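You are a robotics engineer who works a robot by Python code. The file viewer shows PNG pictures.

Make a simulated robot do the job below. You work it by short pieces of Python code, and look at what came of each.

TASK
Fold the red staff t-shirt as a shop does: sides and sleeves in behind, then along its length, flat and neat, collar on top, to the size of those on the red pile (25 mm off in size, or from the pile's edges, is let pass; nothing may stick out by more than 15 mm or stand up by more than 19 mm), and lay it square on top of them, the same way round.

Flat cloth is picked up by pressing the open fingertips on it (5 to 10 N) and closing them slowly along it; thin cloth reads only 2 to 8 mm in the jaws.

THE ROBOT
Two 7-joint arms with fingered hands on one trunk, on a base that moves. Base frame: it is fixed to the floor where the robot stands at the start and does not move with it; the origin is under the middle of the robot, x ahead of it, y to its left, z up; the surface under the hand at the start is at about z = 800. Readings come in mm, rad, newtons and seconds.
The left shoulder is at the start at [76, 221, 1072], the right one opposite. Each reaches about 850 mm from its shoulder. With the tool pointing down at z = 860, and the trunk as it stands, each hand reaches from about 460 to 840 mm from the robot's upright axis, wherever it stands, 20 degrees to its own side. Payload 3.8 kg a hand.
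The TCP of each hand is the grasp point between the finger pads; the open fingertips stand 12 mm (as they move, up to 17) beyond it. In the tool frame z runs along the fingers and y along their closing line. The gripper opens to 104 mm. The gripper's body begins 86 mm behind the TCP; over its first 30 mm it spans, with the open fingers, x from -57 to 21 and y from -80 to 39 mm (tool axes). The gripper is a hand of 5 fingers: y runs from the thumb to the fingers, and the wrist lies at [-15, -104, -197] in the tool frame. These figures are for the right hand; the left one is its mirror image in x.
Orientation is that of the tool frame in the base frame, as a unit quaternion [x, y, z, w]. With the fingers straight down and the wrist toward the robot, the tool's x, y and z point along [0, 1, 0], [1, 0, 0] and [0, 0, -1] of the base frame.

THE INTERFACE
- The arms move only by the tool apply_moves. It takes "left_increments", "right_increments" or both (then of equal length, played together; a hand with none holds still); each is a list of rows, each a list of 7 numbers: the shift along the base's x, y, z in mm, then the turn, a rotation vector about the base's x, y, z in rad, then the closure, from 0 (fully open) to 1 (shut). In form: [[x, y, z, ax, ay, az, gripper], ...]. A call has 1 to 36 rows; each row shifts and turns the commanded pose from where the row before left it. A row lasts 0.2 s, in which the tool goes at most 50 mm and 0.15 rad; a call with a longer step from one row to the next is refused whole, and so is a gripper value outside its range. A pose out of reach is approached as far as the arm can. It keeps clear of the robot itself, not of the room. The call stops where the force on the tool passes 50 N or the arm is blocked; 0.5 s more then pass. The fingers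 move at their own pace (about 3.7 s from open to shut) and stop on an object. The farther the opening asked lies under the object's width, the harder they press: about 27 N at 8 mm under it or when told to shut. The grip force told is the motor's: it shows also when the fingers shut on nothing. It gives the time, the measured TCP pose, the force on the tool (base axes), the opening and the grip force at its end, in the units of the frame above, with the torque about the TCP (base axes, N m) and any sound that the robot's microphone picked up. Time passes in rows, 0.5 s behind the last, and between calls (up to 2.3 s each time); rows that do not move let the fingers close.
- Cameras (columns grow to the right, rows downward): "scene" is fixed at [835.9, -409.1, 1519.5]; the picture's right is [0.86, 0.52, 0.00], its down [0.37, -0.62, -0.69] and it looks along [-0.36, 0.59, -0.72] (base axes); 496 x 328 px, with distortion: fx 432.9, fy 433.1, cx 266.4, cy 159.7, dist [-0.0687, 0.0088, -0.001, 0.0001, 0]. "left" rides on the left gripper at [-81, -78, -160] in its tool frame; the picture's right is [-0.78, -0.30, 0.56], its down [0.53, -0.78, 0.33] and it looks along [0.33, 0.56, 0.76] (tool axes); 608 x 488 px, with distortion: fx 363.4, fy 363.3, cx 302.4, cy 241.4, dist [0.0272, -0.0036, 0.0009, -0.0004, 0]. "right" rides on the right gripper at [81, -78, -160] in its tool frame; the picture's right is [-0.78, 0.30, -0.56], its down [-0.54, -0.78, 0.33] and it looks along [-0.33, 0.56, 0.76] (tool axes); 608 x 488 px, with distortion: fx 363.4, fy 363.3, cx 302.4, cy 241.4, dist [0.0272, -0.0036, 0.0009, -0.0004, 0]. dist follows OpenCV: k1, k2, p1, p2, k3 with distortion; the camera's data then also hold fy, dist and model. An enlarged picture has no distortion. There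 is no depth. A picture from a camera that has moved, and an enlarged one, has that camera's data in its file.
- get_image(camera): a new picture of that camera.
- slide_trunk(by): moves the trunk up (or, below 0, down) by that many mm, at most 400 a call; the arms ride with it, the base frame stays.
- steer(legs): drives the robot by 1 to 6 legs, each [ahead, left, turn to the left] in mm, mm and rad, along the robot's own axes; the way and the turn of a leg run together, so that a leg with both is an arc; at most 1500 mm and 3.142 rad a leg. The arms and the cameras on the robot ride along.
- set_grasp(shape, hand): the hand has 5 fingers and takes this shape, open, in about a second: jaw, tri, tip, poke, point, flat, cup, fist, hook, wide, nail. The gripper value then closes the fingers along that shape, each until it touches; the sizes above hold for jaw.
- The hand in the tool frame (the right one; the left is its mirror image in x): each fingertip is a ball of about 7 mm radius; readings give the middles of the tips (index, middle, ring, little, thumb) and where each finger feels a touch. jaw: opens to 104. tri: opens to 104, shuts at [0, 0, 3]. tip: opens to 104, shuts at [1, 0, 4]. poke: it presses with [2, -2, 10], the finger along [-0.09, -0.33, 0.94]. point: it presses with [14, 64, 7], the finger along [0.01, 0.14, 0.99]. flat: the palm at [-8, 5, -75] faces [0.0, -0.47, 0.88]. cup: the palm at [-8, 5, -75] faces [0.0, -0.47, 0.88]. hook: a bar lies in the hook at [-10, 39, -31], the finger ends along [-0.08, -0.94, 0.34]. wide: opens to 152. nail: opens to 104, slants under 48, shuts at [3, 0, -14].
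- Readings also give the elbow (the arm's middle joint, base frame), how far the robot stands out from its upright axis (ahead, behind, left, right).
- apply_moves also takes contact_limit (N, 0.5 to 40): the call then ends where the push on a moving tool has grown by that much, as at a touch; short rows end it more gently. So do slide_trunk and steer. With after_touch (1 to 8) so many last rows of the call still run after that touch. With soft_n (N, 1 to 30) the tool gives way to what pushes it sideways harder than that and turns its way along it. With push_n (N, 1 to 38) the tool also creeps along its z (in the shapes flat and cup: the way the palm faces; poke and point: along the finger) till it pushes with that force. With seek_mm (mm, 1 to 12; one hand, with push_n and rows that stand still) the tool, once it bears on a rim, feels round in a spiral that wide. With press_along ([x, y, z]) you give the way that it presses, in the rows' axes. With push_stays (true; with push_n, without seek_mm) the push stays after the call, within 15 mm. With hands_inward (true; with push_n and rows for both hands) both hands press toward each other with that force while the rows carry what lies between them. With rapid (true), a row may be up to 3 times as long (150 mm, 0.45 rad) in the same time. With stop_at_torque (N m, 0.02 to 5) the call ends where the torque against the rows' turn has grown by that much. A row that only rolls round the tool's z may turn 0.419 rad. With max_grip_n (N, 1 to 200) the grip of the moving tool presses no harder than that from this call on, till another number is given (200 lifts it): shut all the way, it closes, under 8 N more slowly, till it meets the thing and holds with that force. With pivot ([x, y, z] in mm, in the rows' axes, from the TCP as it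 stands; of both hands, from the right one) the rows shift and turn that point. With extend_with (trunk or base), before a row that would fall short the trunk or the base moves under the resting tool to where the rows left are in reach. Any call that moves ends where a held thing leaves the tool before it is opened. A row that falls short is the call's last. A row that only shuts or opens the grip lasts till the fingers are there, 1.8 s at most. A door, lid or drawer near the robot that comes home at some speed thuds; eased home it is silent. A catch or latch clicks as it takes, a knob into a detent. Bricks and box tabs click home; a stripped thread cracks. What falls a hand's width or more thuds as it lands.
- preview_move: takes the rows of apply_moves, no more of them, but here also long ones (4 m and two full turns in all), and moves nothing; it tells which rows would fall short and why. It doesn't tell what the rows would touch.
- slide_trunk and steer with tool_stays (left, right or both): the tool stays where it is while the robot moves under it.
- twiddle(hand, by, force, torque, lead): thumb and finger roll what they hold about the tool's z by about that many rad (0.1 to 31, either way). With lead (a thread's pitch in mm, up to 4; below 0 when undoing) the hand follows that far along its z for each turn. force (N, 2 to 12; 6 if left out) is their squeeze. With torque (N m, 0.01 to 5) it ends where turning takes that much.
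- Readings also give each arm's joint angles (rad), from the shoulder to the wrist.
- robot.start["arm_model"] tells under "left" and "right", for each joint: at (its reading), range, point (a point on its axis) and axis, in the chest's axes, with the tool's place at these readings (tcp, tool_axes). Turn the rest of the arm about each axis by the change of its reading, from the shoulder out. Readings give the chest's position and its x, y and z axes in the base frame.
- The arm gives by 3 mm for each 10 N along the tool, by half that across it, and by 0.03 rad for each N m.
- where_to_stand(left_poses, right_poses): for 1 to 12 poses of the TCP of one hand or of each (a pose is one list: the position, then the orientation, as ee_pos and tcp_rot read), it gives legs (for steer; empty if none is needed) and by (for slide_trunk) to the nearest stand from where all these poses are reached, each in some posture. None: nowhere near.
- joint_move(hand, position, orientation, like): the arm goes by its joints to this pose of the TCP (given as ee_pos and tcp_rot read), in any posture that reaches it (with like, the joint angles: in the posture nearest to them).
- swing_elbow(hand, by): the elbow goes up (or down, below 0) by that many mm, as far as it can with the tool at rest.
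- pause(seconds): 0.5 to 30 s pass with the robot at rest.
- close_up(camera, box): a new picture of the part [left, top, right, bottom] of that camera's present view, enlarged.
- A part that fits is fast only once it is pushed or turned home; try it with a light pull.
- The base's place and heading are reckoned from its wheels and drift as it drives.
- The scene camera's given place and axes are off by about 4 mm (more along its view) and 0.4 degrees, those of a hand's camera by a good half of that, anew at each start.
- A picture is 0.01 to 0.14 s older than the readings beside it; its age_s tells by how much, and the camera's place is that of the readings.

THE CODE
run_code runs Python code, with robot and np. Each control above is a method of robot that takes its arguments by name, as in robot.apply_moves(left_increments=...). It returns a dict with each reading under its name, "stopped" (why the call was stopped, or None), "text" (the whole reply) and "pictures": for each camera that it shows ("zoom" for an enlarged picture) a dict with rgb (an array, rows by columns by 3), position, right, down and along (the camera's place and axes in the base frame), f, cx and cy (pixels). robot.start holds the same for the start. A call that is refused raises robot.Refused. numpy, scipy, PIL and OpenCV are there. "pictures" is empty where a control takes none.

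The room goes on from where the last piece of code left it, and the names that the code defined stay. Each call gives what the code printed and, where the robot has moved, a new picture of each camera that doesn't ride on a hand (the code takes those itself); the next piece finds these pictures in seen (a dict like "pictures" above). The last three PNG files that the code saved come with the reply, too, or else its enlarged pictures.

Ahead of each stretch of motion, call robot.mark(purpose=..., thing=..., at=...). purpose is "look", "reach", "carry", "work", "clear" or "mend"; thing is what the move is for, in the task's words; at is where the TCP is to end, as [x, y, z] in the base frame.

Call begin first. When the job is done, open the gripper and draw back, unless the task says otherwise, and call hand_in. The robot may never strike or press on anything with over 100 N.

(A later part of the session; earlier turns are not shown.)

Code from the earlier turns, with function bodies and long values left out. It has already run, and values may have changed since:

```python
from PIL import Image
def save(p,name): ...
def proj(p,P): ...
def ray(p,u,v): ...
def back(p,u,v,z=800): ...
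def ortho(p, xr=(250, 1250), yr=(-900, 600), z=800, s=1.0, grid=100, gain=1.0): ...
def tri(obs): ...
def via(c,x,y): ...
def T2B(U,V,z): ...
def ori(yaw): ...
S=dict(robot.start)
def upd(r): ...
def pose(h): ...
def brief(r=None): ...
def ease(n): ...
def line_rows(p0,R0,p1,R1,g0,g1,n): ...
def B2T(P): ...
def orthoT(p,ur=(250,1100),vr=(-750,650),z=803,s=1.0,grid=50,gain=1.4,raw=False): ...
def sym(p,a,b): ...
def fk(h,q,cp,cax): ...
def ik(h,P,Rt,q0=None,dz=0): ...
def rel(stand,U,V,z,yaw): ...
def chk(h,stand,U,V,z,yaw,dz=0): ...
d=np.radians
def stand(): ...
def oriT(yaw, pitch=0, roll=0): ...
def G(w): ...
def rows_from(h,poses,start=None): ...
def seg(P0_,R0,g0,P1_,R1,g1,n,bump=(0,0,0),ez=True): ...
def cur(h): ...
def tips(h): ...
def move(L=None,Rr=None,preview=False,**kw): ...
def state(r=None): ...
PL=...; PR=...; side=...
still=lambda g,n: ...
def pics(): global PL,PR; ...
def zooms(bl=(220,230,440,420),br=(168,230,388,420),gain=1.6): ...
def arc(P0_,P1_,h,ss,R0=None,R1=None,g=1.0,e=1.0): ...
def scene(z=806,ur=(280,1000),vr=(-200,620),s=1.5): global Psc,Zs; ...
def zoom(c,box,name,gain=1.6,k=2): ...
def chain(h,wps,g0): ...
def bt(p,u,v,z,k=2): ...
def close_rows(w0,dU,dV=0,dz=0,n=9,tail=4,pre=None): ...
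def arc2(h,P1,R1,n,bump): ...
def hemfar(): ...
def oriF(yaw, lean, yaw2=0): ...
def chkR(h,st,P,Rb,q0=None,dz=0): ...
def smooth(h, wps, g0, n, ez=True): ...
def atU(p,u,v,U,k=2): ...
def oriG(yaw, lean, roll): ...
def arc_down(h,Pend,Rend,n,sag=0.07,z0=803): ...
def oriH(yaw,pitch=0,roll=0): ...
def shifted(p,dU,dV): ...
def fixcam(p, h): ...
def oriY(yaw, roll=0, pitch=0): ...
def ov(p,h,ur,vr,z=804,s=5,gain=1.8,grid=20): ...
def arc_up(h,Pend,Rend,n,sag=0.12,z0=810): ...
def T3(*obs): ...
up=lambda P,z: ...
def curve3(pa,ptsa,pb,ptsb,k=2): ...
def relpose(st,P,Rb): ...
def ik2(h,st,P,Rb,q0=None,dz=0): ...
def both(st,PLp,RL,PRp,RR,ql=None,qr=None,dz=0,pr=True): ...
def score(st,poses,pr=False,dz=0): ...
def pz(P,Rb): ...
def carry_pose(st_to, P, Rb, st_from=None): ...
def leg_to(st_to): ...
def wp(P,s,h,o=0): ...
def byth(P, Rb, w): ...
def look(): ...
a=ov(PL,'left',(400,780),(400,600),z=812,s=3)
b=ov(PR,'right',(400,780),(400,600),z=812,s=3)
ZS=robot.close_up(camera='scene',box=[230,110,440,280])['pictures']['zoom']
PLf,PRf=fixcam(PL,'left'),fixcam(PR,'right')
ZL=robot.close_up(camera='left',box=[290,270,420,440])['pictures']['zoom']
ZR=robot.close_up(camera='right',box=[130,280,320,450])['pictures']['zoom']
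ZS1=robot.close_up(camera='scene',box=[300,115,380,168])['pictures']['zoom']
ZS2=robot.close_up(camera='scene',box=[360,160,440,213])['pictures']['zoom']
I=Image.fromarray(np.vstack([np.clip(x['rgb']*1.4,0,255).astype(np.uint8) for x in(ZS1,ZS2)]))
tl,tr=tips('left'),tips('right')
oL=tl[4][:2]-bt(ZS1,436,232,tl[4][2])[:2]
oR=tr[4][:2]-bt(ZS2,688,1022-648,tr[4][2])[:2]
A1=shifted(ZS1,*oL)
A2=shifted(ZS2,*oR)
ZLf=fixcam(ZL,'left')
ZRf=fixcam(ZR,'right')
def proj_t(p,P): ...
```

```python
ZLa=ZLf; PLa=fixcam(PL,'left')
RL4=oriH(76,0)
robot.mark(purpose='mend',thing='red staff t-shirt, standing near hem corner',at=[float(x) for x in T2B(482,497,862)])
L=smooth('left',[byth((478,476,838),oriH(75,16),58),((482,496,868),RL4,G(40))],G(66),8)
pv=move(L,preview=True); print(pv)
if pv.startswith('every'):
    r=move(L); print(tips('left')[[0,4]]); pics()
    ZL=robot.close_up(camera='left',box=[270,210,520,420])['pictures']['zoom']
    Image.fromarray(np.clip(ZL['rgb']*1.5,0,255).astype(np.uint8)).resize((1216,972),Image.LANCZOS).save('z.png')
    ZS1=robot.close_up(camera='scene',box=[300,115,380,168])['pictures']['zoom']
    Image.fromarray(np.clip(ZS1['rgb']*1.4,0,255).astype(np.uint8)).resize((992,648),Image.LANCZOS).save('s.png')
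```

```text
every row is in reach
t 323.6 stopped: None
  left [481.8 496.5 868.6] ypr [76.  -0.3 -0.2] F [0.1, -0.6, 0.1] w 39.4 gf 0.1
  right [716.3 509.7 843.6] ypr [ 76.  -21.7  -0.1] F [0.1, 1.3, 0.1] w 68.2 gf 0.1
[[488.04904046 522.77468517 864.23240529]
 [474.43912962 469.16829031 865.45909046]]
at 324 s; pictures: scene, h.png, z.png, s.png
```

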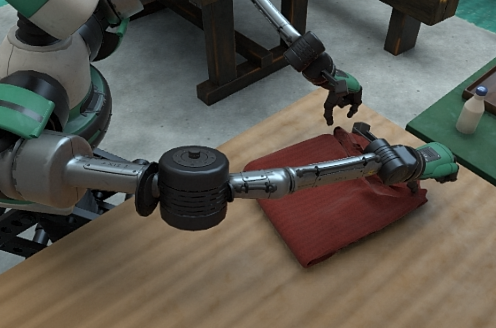

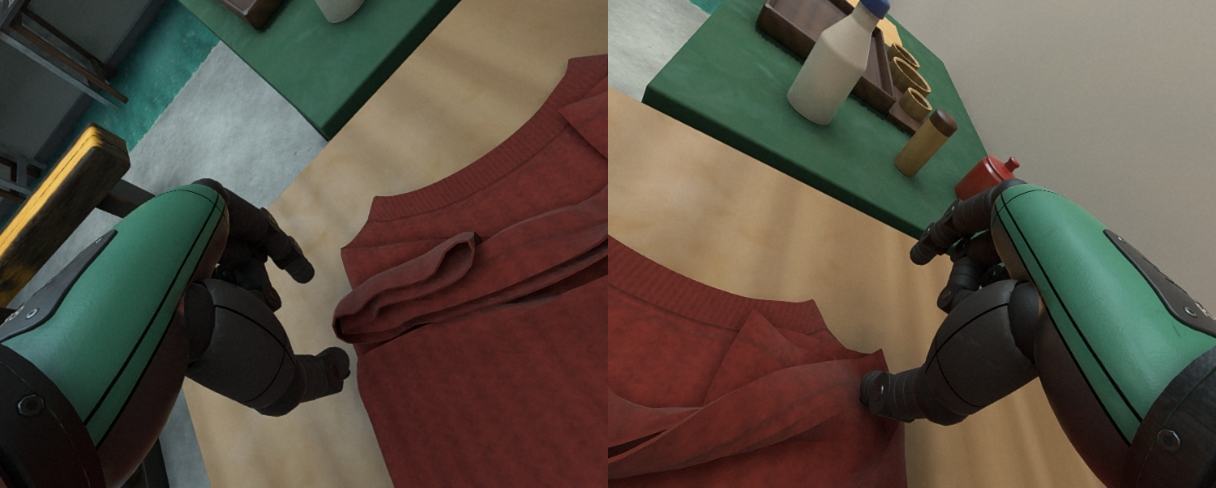

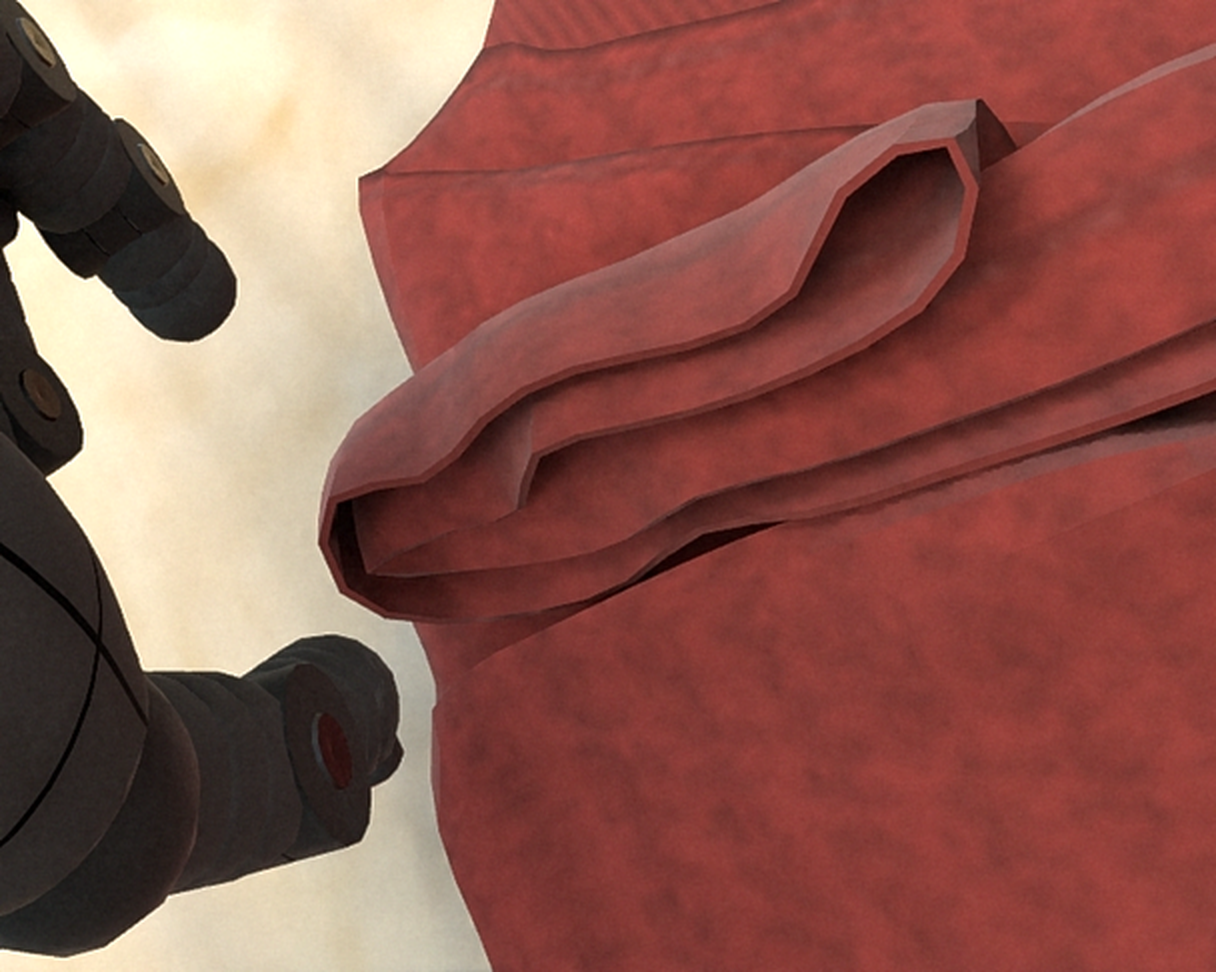

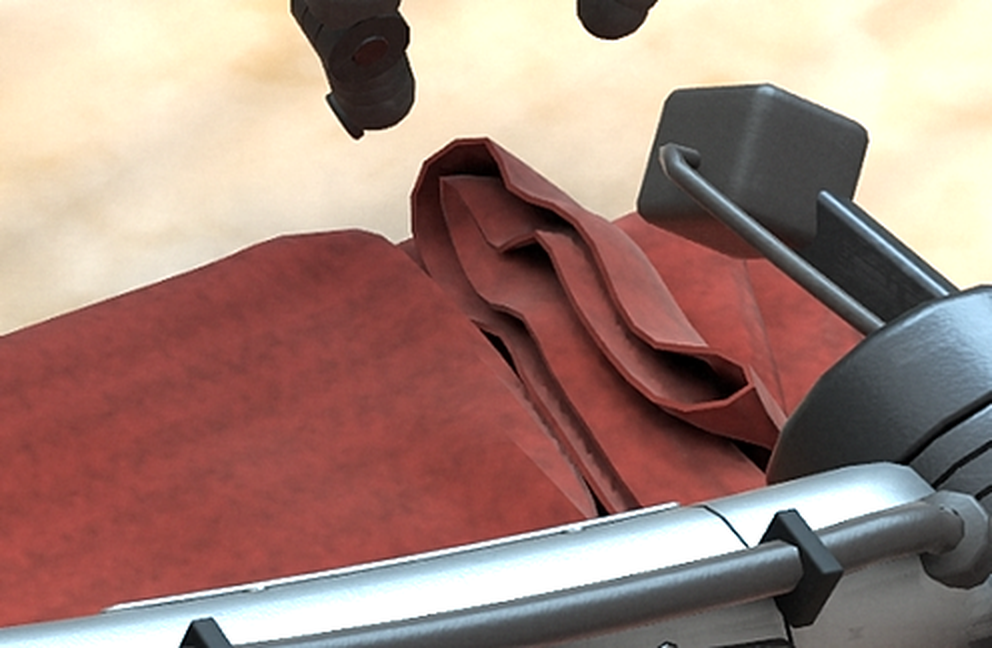

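```python
tl=tips('left'); oL2=tl[4][:2]-bt(ZS1,381,98,tl[4][2])[:2]; print(oL2, tl[0][:2]-bt(ZS1,611,6,tl[0][2])[:2])
A1=shifted(ZS1,*oL2); ZLf=fixcam(ZL,'left')
print('thumb',proj_t(ZLf,tl[4])*2,'index',proj_t(ZLf,tl[0])*2)
for nm,a,b in [('A',(322,543),(424,162)),('B',(330,497),(456,140)),('C',(424,478),(488,140)),('D',(345,590),(414,195)),('E',(388,617),(416,240)),('inner',(368,572),(440,179)),('k1',(518,507),(502,250)),('k2',(536,456),(538,232)),('flap corner',(950,143),(750,385)),('sidekink',(437,828),(280,237)),('side2',(435,705),(360,230))]:
    print(nm,T3((ZLf,a[0]/2,a[1]/2),(A1,b[0]/2,b[1]/2)),[bt(ZLf,*a,z)[:2] for z in(830,845)])
PLf=fixcam(PL,'left')
print('near shoulder, two left views',T3((PLa,346,292),(PLf,341,250)),'near tip',T3((PLa,393,241),(PLf,373,196)))
print('far tip',T3((PLf,569,59),(fixcam(PR,'right'),813-608,300)))
```

```text
[13.93912962  5.76829031] [17.24904046  5.67468517]
thumb [336. 730.] index [192. 300.]
A (array([466.5, 504.9, 822.6]), array([5.2, 5.2])) [array([472.8, 504.6]), array([477.9, 496.7])]
B (array([476.6, 500.2, 838.4]), array([5.2, 5.2])) [array([477.4, 508.7]), array([482.1, 500.5])]
C (array([495. , 482.3, 861.3]), array([3.7, 3.7])) [array([489.4, 501.2]), array([493.3, 493.5])]
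D (array([462.8, 504.7, 811.2]), array([3.1, 3.1])) [array([471.7, 497.4]), array([476.9, 490. ])]
E (array([463.8, 503.1, 800.8]), array([1.3, 1.3])) [array([474.5, 490.6]), array([479.5, 483.7])]
inner (array([473.2, 496.8, 827.5]), array([2.2, 2.2])) [array([475.8, 497. ]), array([480.6, 489.6])]
k1 (array([495.7, 488.3, 829.8]), array([1.7, 1.7])) [array([496.9, 489.4]), array([500.2, 482.6])]
k2 (array([504.1, 486.2, 841.6]), array([1.3, 1.3])) [array([502.8, 492.7]), array([505.6, 485.7])]
flap corner (array([561.4, 476.5, 849.7]), array([0.8, 0.8])) [array([564.3, 485.7]), array([562.4, 479.2])]
sidekink (array([457. , 470.3, 816.2]), array([2.4, 2.4])) [array([464.5, 466.7]), array([470.3, 461.7])]
side2 (array([467.7, 481. , 819.4]), array([2.2, 2.2])) [array([473.1, 478. ]), array([478.2, 472.1])]
near shoulder, two left views (array([505.4, 553.7, 812.4]), array([0.3, 0.3])) near tip (array([550.6, 578.8, 797.3]), array([1.1, 1.1]))
far tip (array([688.4, 538.8, 799.7]), array([3.3, 3.3]))
at 324 s; pictures: none, as the robot has not moved
```

```python
def byc(C,Rb,g):  # TCP pose that puts the middle between the two tips at C
    return (np.array(C,float)-B2T(Rb.apply([0,0,3.])),Rb,g)
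RL5=oriH(76,22)
L=smooth('left',[byc((476,501,846),oriH(76,16),G(30)),byc((476.5,503,827),RL5,G(27))],G(40),7)
L+=seg(L[-1][0],RL5,G(27),byc((477.5,505.5,826.5),RL5,1)[0],RL5,1.0,6,ez=False)+[byc((477.5,505.5,826.5),RL5,1.0)]*2
pv=move(L,preview=True); print(pv)
if pv.startswith('every'):
    r=move(L,max_grip_n=8); print(tips('left')[[0,4]]); pics()
    ZL=robot.close_up(camera='left',box=[270,210,520,420])['pictures']['zoom']
    Image.fromarray(np.clip(ZL['rgb']*1.5,0,255).astype(np.uint8)).resize((1216,972),Image.LANCZOS).save('z.png')
    ZS1=robot.close_up(camera='scene',box=[300,115,380,168])['pictures']['zoom']
    Image.fromarray(np.clip(ZS1['rgb']*1.4,0,255).astype(np.uint8)).resize((992,648),Image.LANCZOS).save('s.png')
```

```text
every row is in reach
t 327.6 stopped: None
  left [477.9 503.3 828.7] ypr [ 76.1 -21.3  -0.1] F [0.1, -0.3, 0.5] w 11.0 gf 7.8
  right [716.3 509.7 843.6] ypr [ 76.  -21.7  -0.1] F [-0.1, 1.5, -0.1] w 68.2 gf 0.0
[[481.28619863 509.71499183 829.40953527]
 [476.15987007 495.64119625 824.65884758]]
at 328 s; pictures: scene, h.png, z.png, s.png
```

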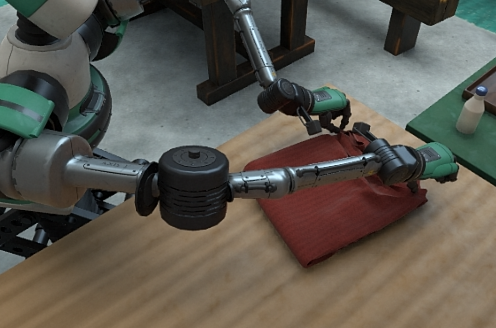

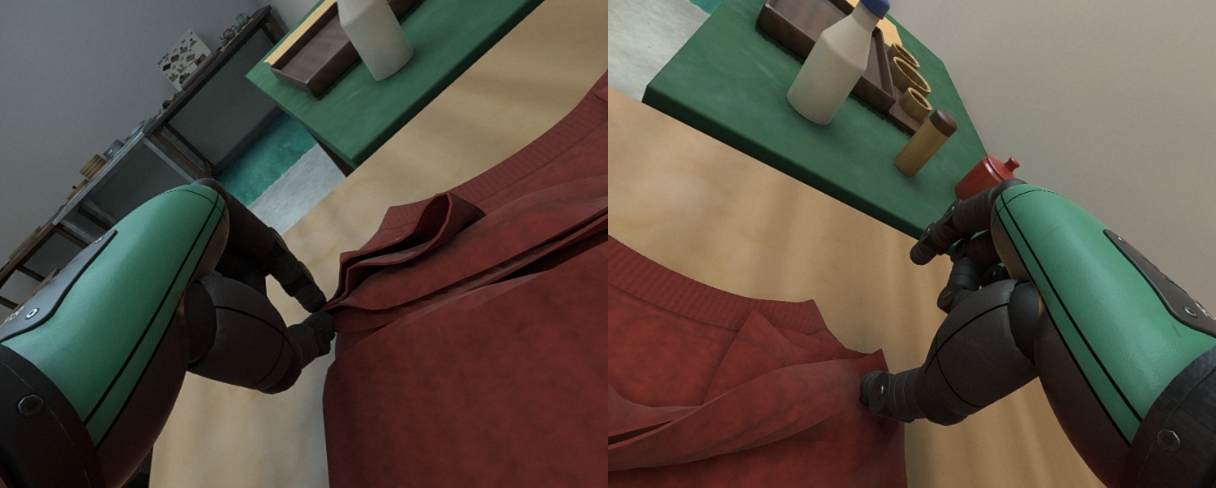

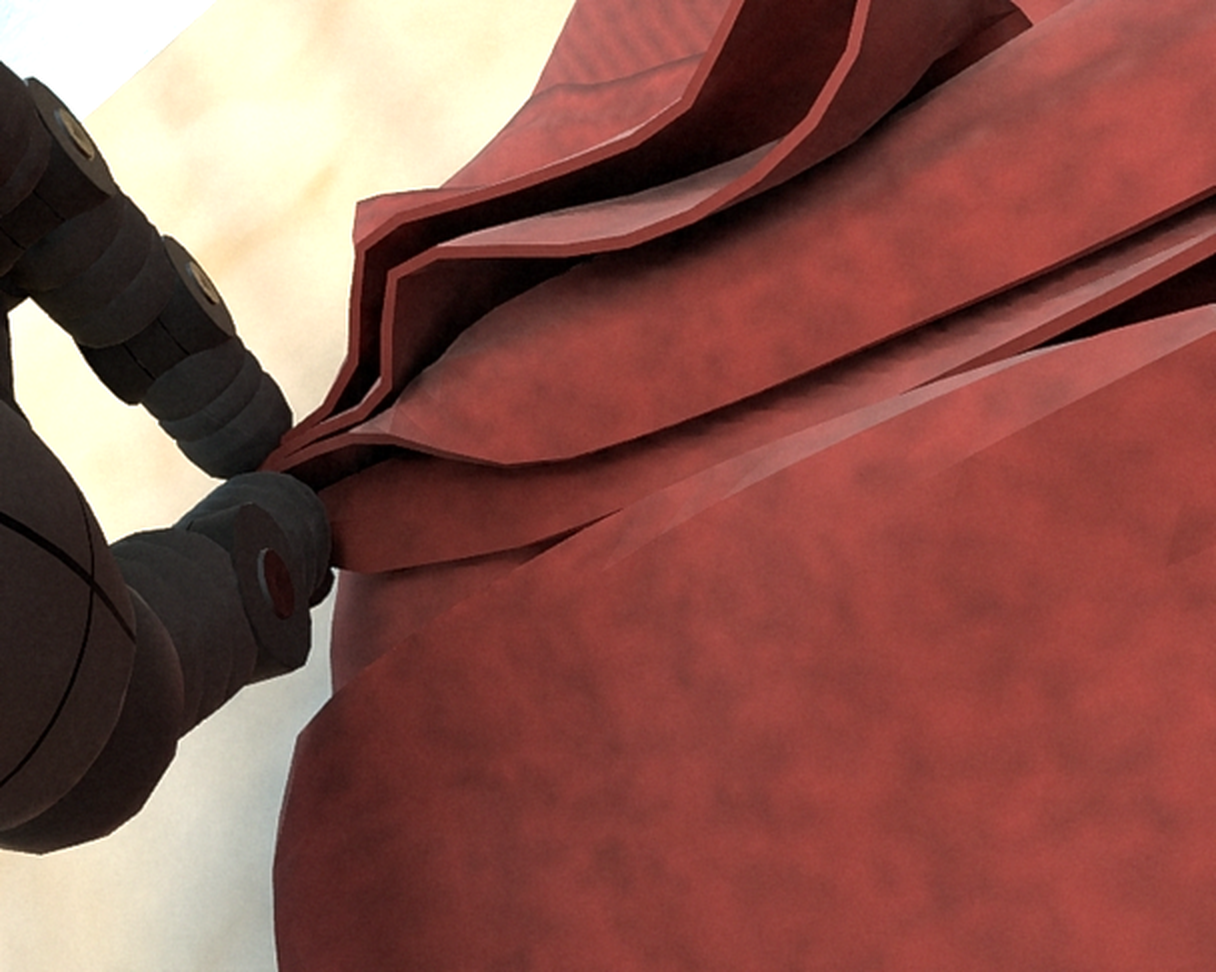

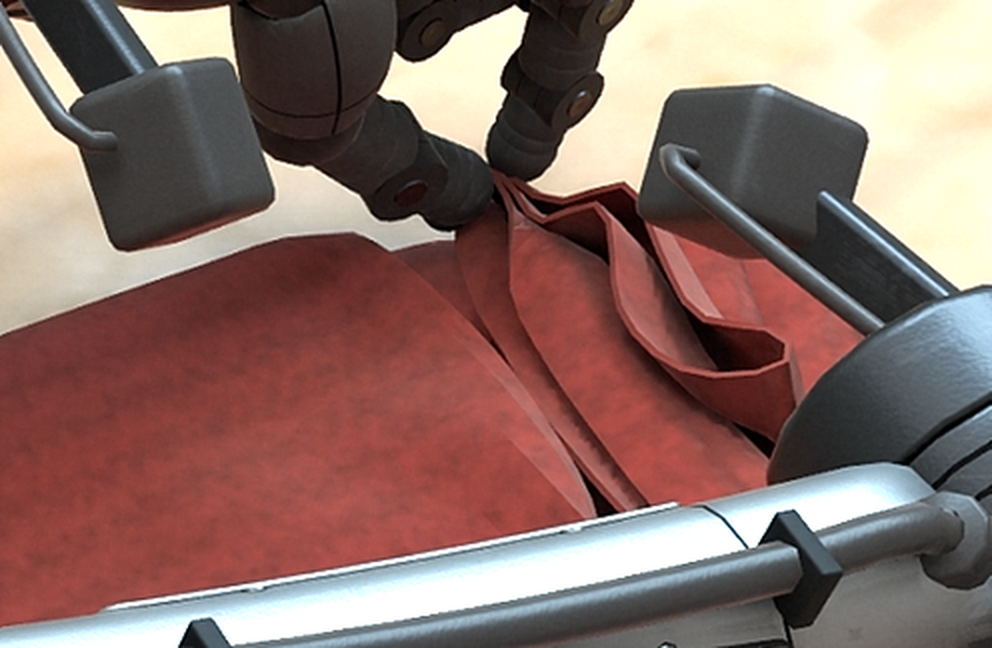

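```python
robot.mark(purpose='mend',thing='red staff t-shirt, open the hem out flat',at=[float(x) for x in T2B(486,535,888)])
L=smooth('left',[((477,514,858),oriH(76,14),1.0),((481,533,888),oriH(76,0),1.0)],1.0,9)
pv=move(L,preview=True); print(pv)
if pv.startswith('every'):
    r=move(L); look()
    ZS=robot.close_up(camera='scene',box=[230,110,440,280])['pictures']['zoom']
    Image.fromarray(np.clip(ZS['rgb']*1.4,0,255).astype(np.uint8)).resize((1240,int(1240*ZS['rgb'].shape[0]/ZS['rgb'].shape[1])),Image.LANCZOS).save('s.png')
```

```text
every row is in reach
t 329.9 stopped: None
  left [481.7 533.4 887.6] ypr [76.1 -0.3 -0.2] F [-0.1, -0.3, -0.2] w 10.4 gf 8.0
  right [716.4 509.6 843.7] ypr [ 76.  -21.7  -0.1] F [0.1, 1.6, 0.3] w 68.2 gf 0.1
at 331 s; pictures: scene, o.png, h.png, s.png
```

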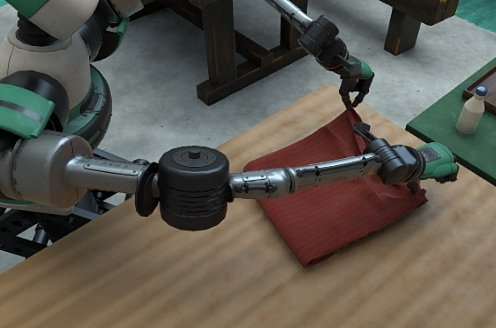

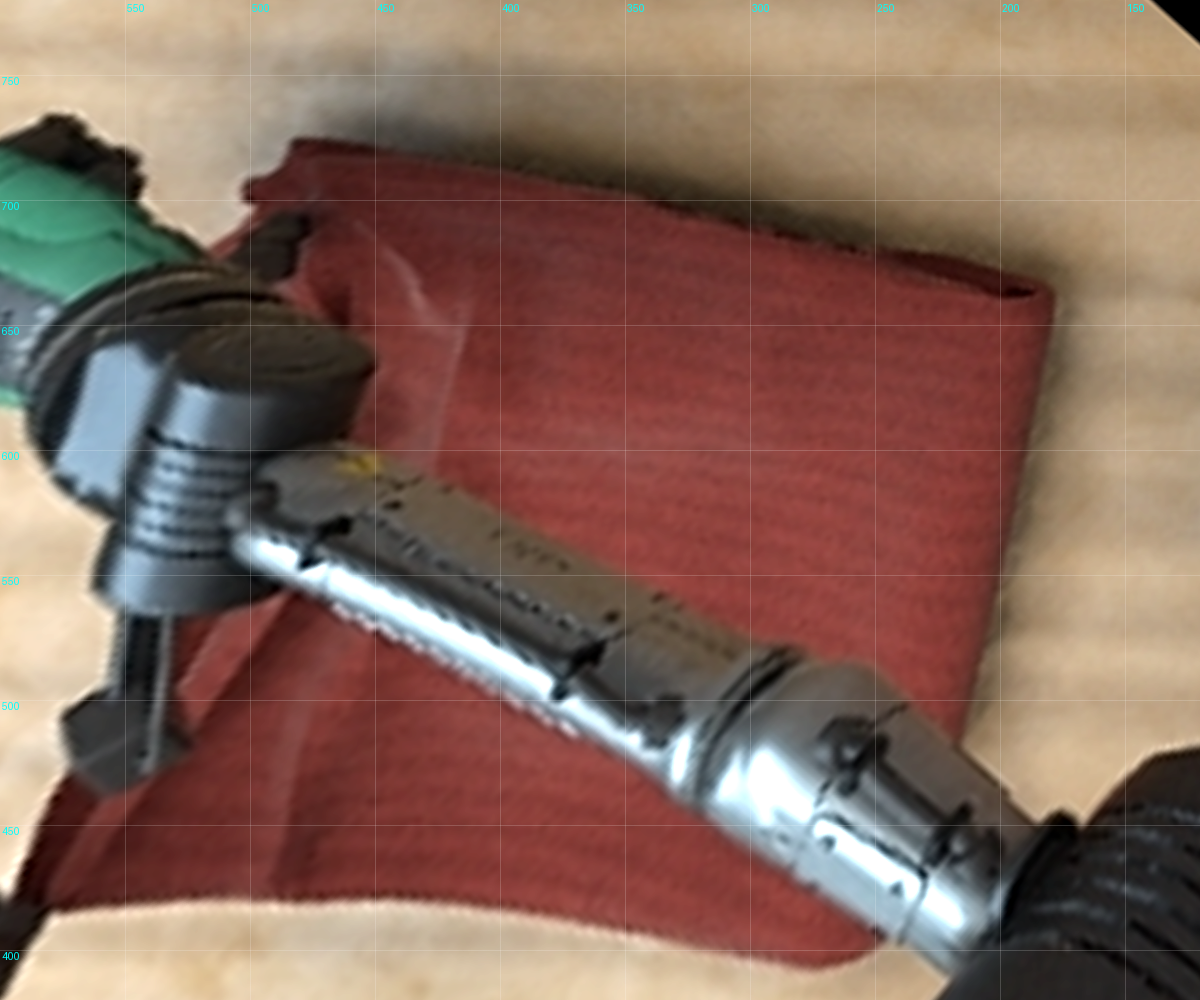

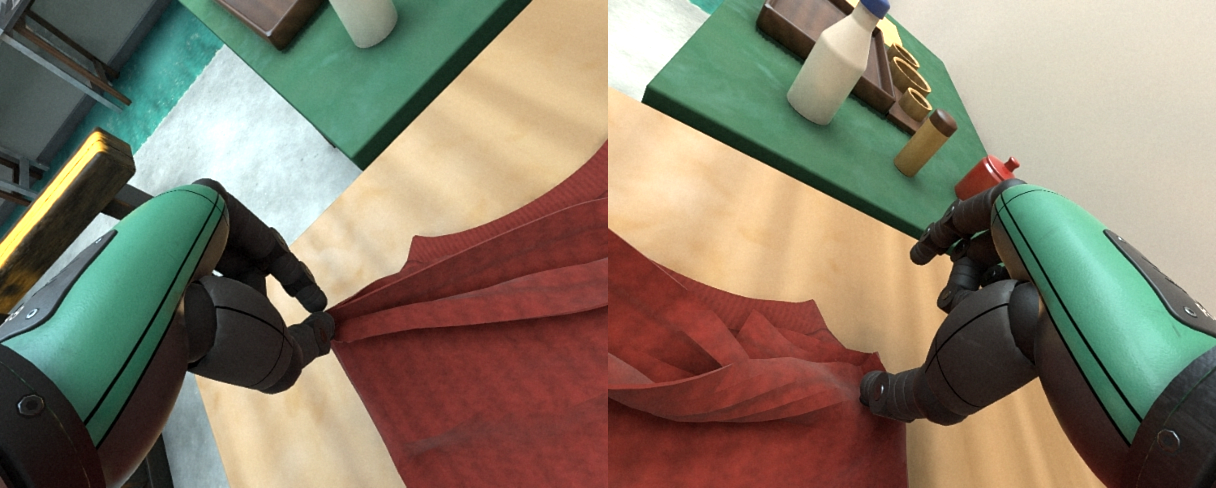

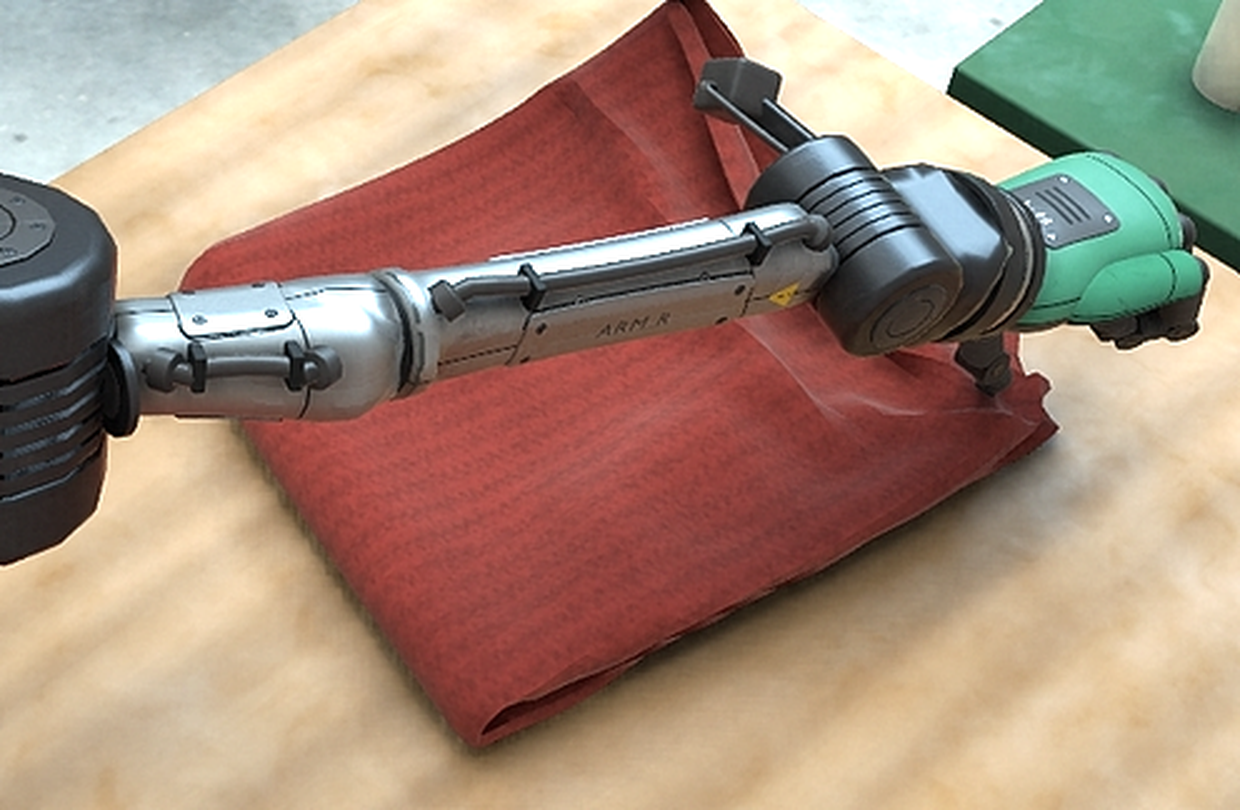

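```python
robot.mark(purpose='mend',thing='red staff t-shirt, far hem corner',at=[float(x) for x in T2B(716,497,858)])
RR4=oriH(76,18)
Rr_=chain('right',[((716,497,860),RR4,G(36),7,dict(ez=True,bump=(0,0,5)))],G(66))
pv=move(None,Rr_,preview=True); print(pv)
if pv.startswith('every'):
    r=move(None,Rr_); print(tips('right')[[0,4]],S['right_joint angles']); pics()
    ZR=robot.close_up(camera='right',box=[60,240,320,450])['pictures']['zoom']
    Image.fromarray(np.clip(ZR['rgb']*1.5,0,255).astype(np.uint8)).resize((1216,972),Image.LANCZOS).save('z.png')
    ZS2=robot.close_up(camera='scene',box=[360,160,440,213])['pictures']['zoom']
    Image.fromarray(np.clip(ZS2['rgb']*1.4,0,255).astype(np.uint8)).resize((992,648),Image.LANCZOS).save('s.png')
```

```text
every row is in reach
t 332.5 stopped: None
  left [481.5 533.  888. ] ypr [76.2 -0.4 -0.2] F [-0.1, -0.6, -0.3] w 10.4 gf 8.2
  right [716.  497.1 860.4] ypr [ 76.  -18.2   0.3] F [0.0, 1.0, -0.1] w 36.7 gf 0.0
[[721.70002455 520.3064909  864.47204824]
 [710.30113816 473.80554862 849.68733465]] [1.866, 0.319, -1.96, 0.812, 1.923, -0.387, -0.052]
at 332 s; pictures: scene, h.png, z.png, s.png
```

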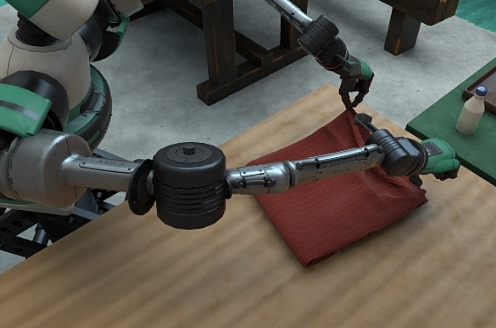

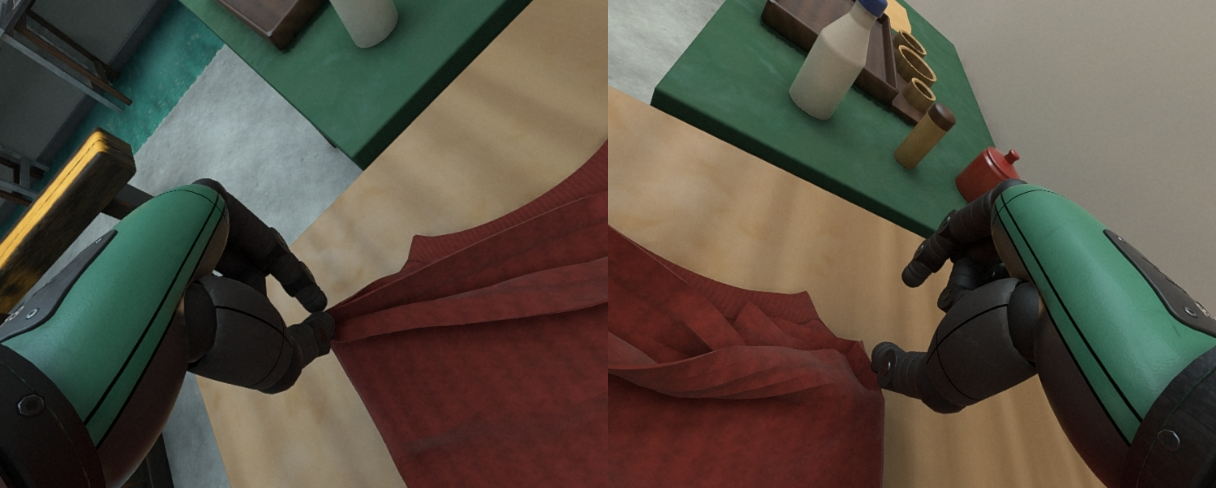

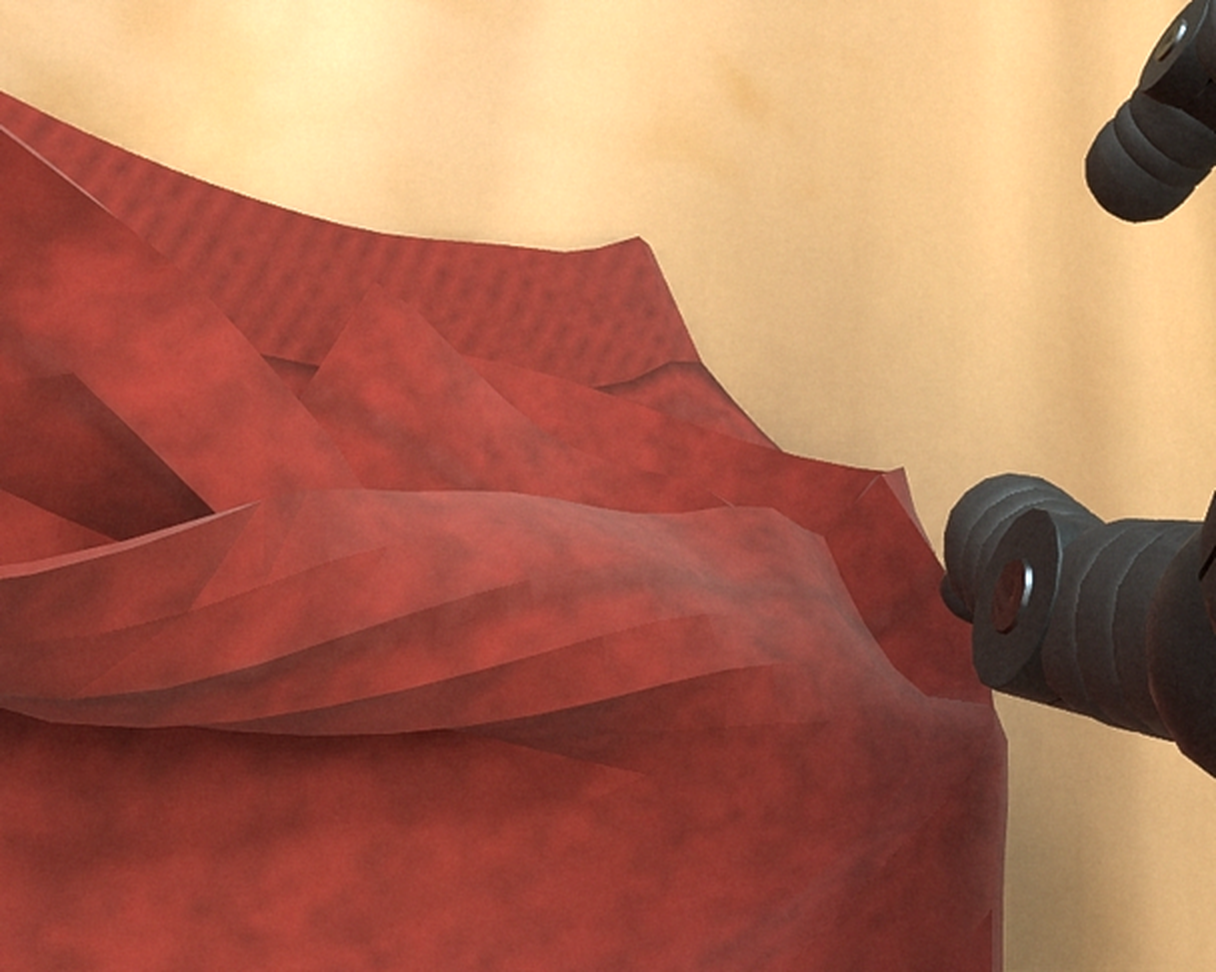

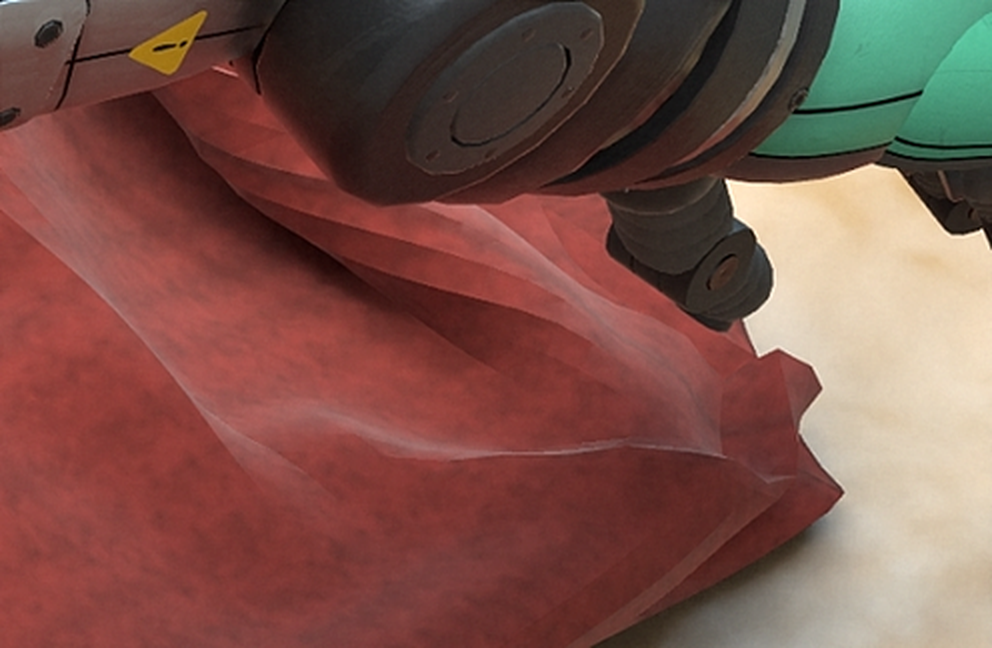

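```python
tr=tips('right'); oR=tr[4][:2]-bt(ZS2,740,290,tr[4][2])[:2]; print(oR)
A2=shifted(ZS2,*oR); ZRf=fixcam(ZR,'right'); print('thumb',proj_t(ZRf,tr[4])*2,'index',proj_t(ZRf,tr[0])*2)
for nm,a,b in [('tip',(903,467),(822,388)),('tip b',(903,467),(812,366)),('tip c',(887,473),(780,350)),('valley',(930,700),(724,456)),('side',(1006,742),(785,482)),('hump',(826,540),(690,345))]:
    print(nm,T3((ZRf,a[0]/2,a[1]/2),(A2,b[0]/2,b[1]/2)),[bt(ZRf,*a,z)[:2] for z in(815,825,835)])
print('far shoulder',[bt(A2,843,492,z) for z in(802,806)])
print('two right views tip',T3((ZRf,903/2,467/2),(fixcam(PRa,'right'),877-608,352)) if 'PRa' in globals() else '')
```

```text
[10.90113816 -2.99445138]
thumb [1012.  564.] index [1144.  174.]
tip (array([720.3, 503.5, 810.9]), array([1.9, 1.9])) [array([718.9, 503.2]), array([712.5, 496.9]), array([706.1, 490.7])]
tip b (array([717.7, 501.3, 815.7]), array([1.2, 1.2])) [array([718.9, 503.2]), array([712.5, 496.9]), array([706.1, 490.7])]
tip c (array([713. , 497.5, 819.1]), array([1.5, 1.5])) [array([716.5, 501.7]), array([710.2, 495.6]), array([703.9, 489.4])]
valley (array([720.1, 470.9, 817.9]), array([1.3, 1.3])) [array([722.9, 473.6]), array([716.3, 469.1]), array([709.6, 464.5])]
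side (array([730.7, 468.8, 820.5]), array([0.9, 0.9])) [array([734. , 470.3]), array([726.7, 466. ]), array([719.4, 461.6])]
hump (array([702.8, 484.9, 821.6]), array([1.9, 1.9])) [array([707.8, 490.6]), array([702.1, 485.1]), array([696.3, 479.6])]
far shoulder [array([733.5, 491.8, 802. ]), array([734.6, 488.3, 806. ])]
two right views tip
at 332 s; pictures: none, as the robot has not moved
```

```python
PRa=fixcam(PR,'right'); ZRa=ZRf
st4=(130,55,d(56))
print(score(st4,[(cur('left')[0],cur('left')[1],cur('right')[0],cur('right')[1]),(cur('left')[0],cur('left')[1],(720,498,822),oriH(76,-15)),((494,548,828),oriH(78,-15),(742,495,826),oriH(78,-15))],pr=True))
r=upd(robot.steer(legs=[leg_to(st4)],tool_stays='both')); state(r); print(stand(),np.degrees(stand()[2]),r.get('cut short'))
pics()
ZR=robot.close_up(camera='right',box=[60,240,320,450])['pictures']['zoom']
Image.fromarray(np.clip(ZR['rgb']*1.5,0,255).astype(np.uint8)).resize((1216,972),Image.LANCZOS).save('z.png')
```

```text
L e0 m0.40j6 ch400 el[ 367.  260. 1082.] q[ 1.8  0.2 -1.6  1.5  1.  -1.6  1.6] | R e0 m0.96j4 ch485 el[ 248. -438.  975.] q[ 1.2  0.9 -0.9  1.6  1.  -0.8  0.2] | gap 99
  L e0 m0.40j6 ch400 el[ 367.  260. 1082.] q[ 1.8  0.2 -1.6  1.5  1.  -1.6  1.6] | R e0 m0.69j6 ch453 el[ 335. -343. 1010.] q[ 1.5  0.5 -1.   0.9  1.2 -1.3 -0.1] | gap 116
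  L e0 m0.46j6 ch403 el[ 367.  236. 1039.] q[ 1.7  0.2 -1.5  1.2  1.  -1.5  1.4] | R e0 m0.69j6 ch450 el[ 341. -335. 1017.] q[ 1.5  0.5 -1.   0.8  1.2 -1.3 -0.2] | gap 92
0.31588048212641245
t 335.5 stopped: None
  left [482.8 533.8 888.6] ypr [76.2 -0.4 -0.1] F [0.2, -0.5, 0.1] w 10.4 gf 7.4
  right [717.7 497.  860.7] ypr [ 76.2 -18.2   0.3] F [-0.2, 1.0, 0.2] w 35.3 gf 0.0
(np.float64(132.21267793449437), np.float64(52.960436114043354), np.float64(0.9716872898470134)) 55.673580714738996 None
at 336 s; pictures: scene, h.png, z.png
```

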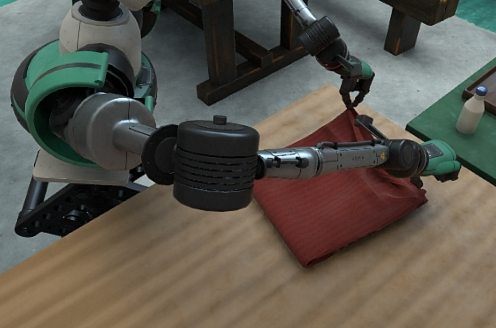

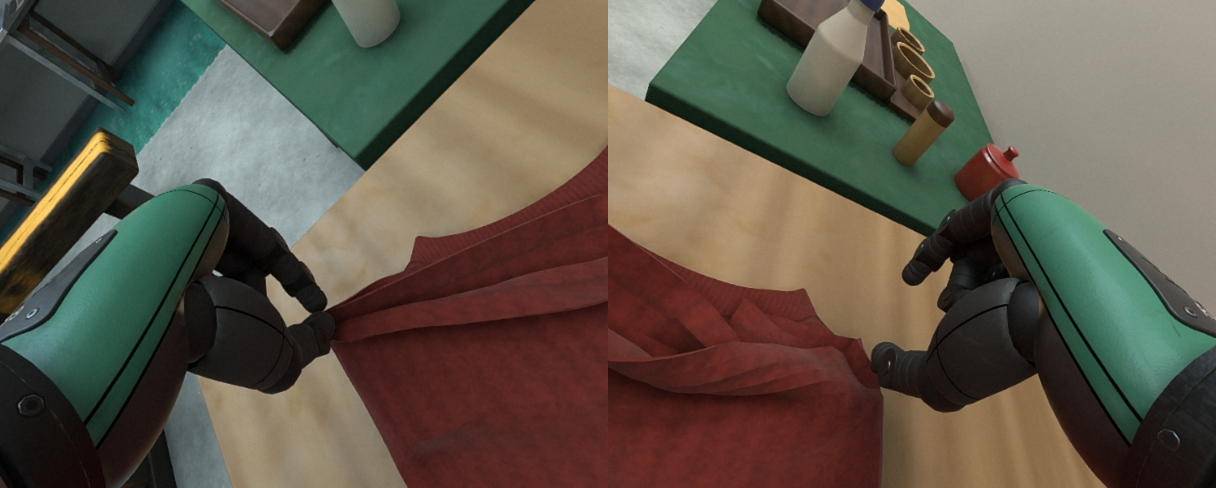

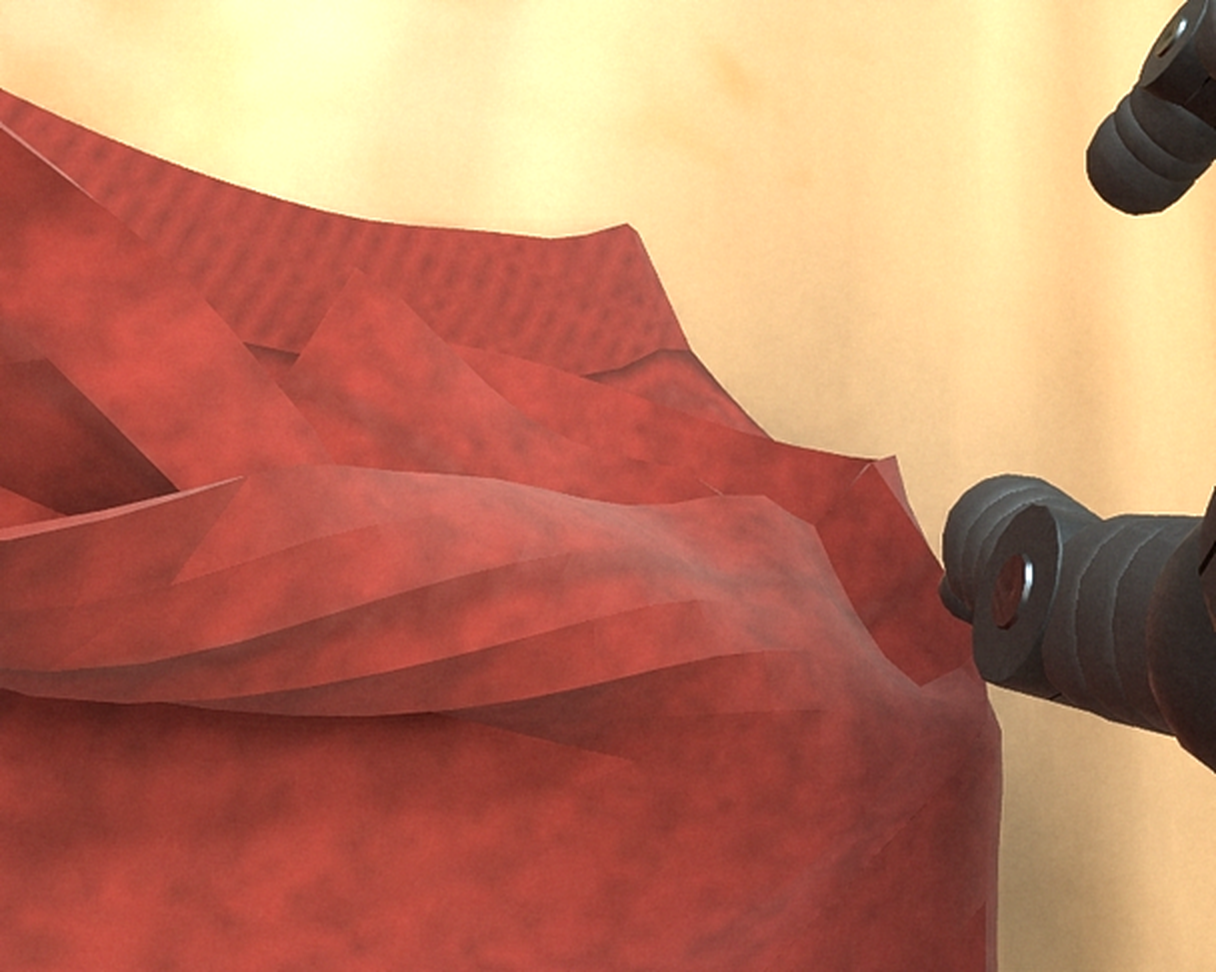

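```python
ZRa=fixcam(ZR,'right')
RR5=oriH(72,-15)
Rr_=chain('right',[(*byc((719,500,842),RR5,G(26)),7,dict(ez=True))],G(36))
pv=move(None,Rr_,preview=True); print(pv)
if pv.startswith('every'):
    r=move(None,Rr_); print(tips('right')[[0,4]],S['right_joint angles']); pics()
    ZR=robot.close_up(camera='right',box=[100,220,330,410])['pictures']['zoom']
    Image.fromarray(np.clip(ZR['rgb']*1.5,0,255).astype(np.uint8)).resize((1216,972),Image.LANCZOS).save('z.png')
    ZS2=robot.close_up(camera='scene',box=[370,165,440,213])['pictures']['zoom']
    Image.fromarray(np.clip(ZS2['rgb']*1.4,0,255).astype(np.uint8)).resize((992,648),Image.LANCZOS).save('s.png')
```

```text
every row is in reach
t 337.6 stopped: None
  left [482.7 534.2 888.3] ypr [76.2 -0.4 -0.1] F [0.1, -0.4, 0.1] w 10.4 gf 7.9
  right [719.8 500.9 844.5] ypr [71.9 15.   0. ] F [0.5, 0.5, -0.4] w 25.9 gf 0.1
[[724.83345963 518.66699605 835.5122752 ]
 [712.99920026 480.79307298 847.78322693]] [2.044, 0.513, -2.114, 0.937, 1.976, -0.981, 0.051]
at 338 s; pictures: scene, h.png, z.png, s.png
```

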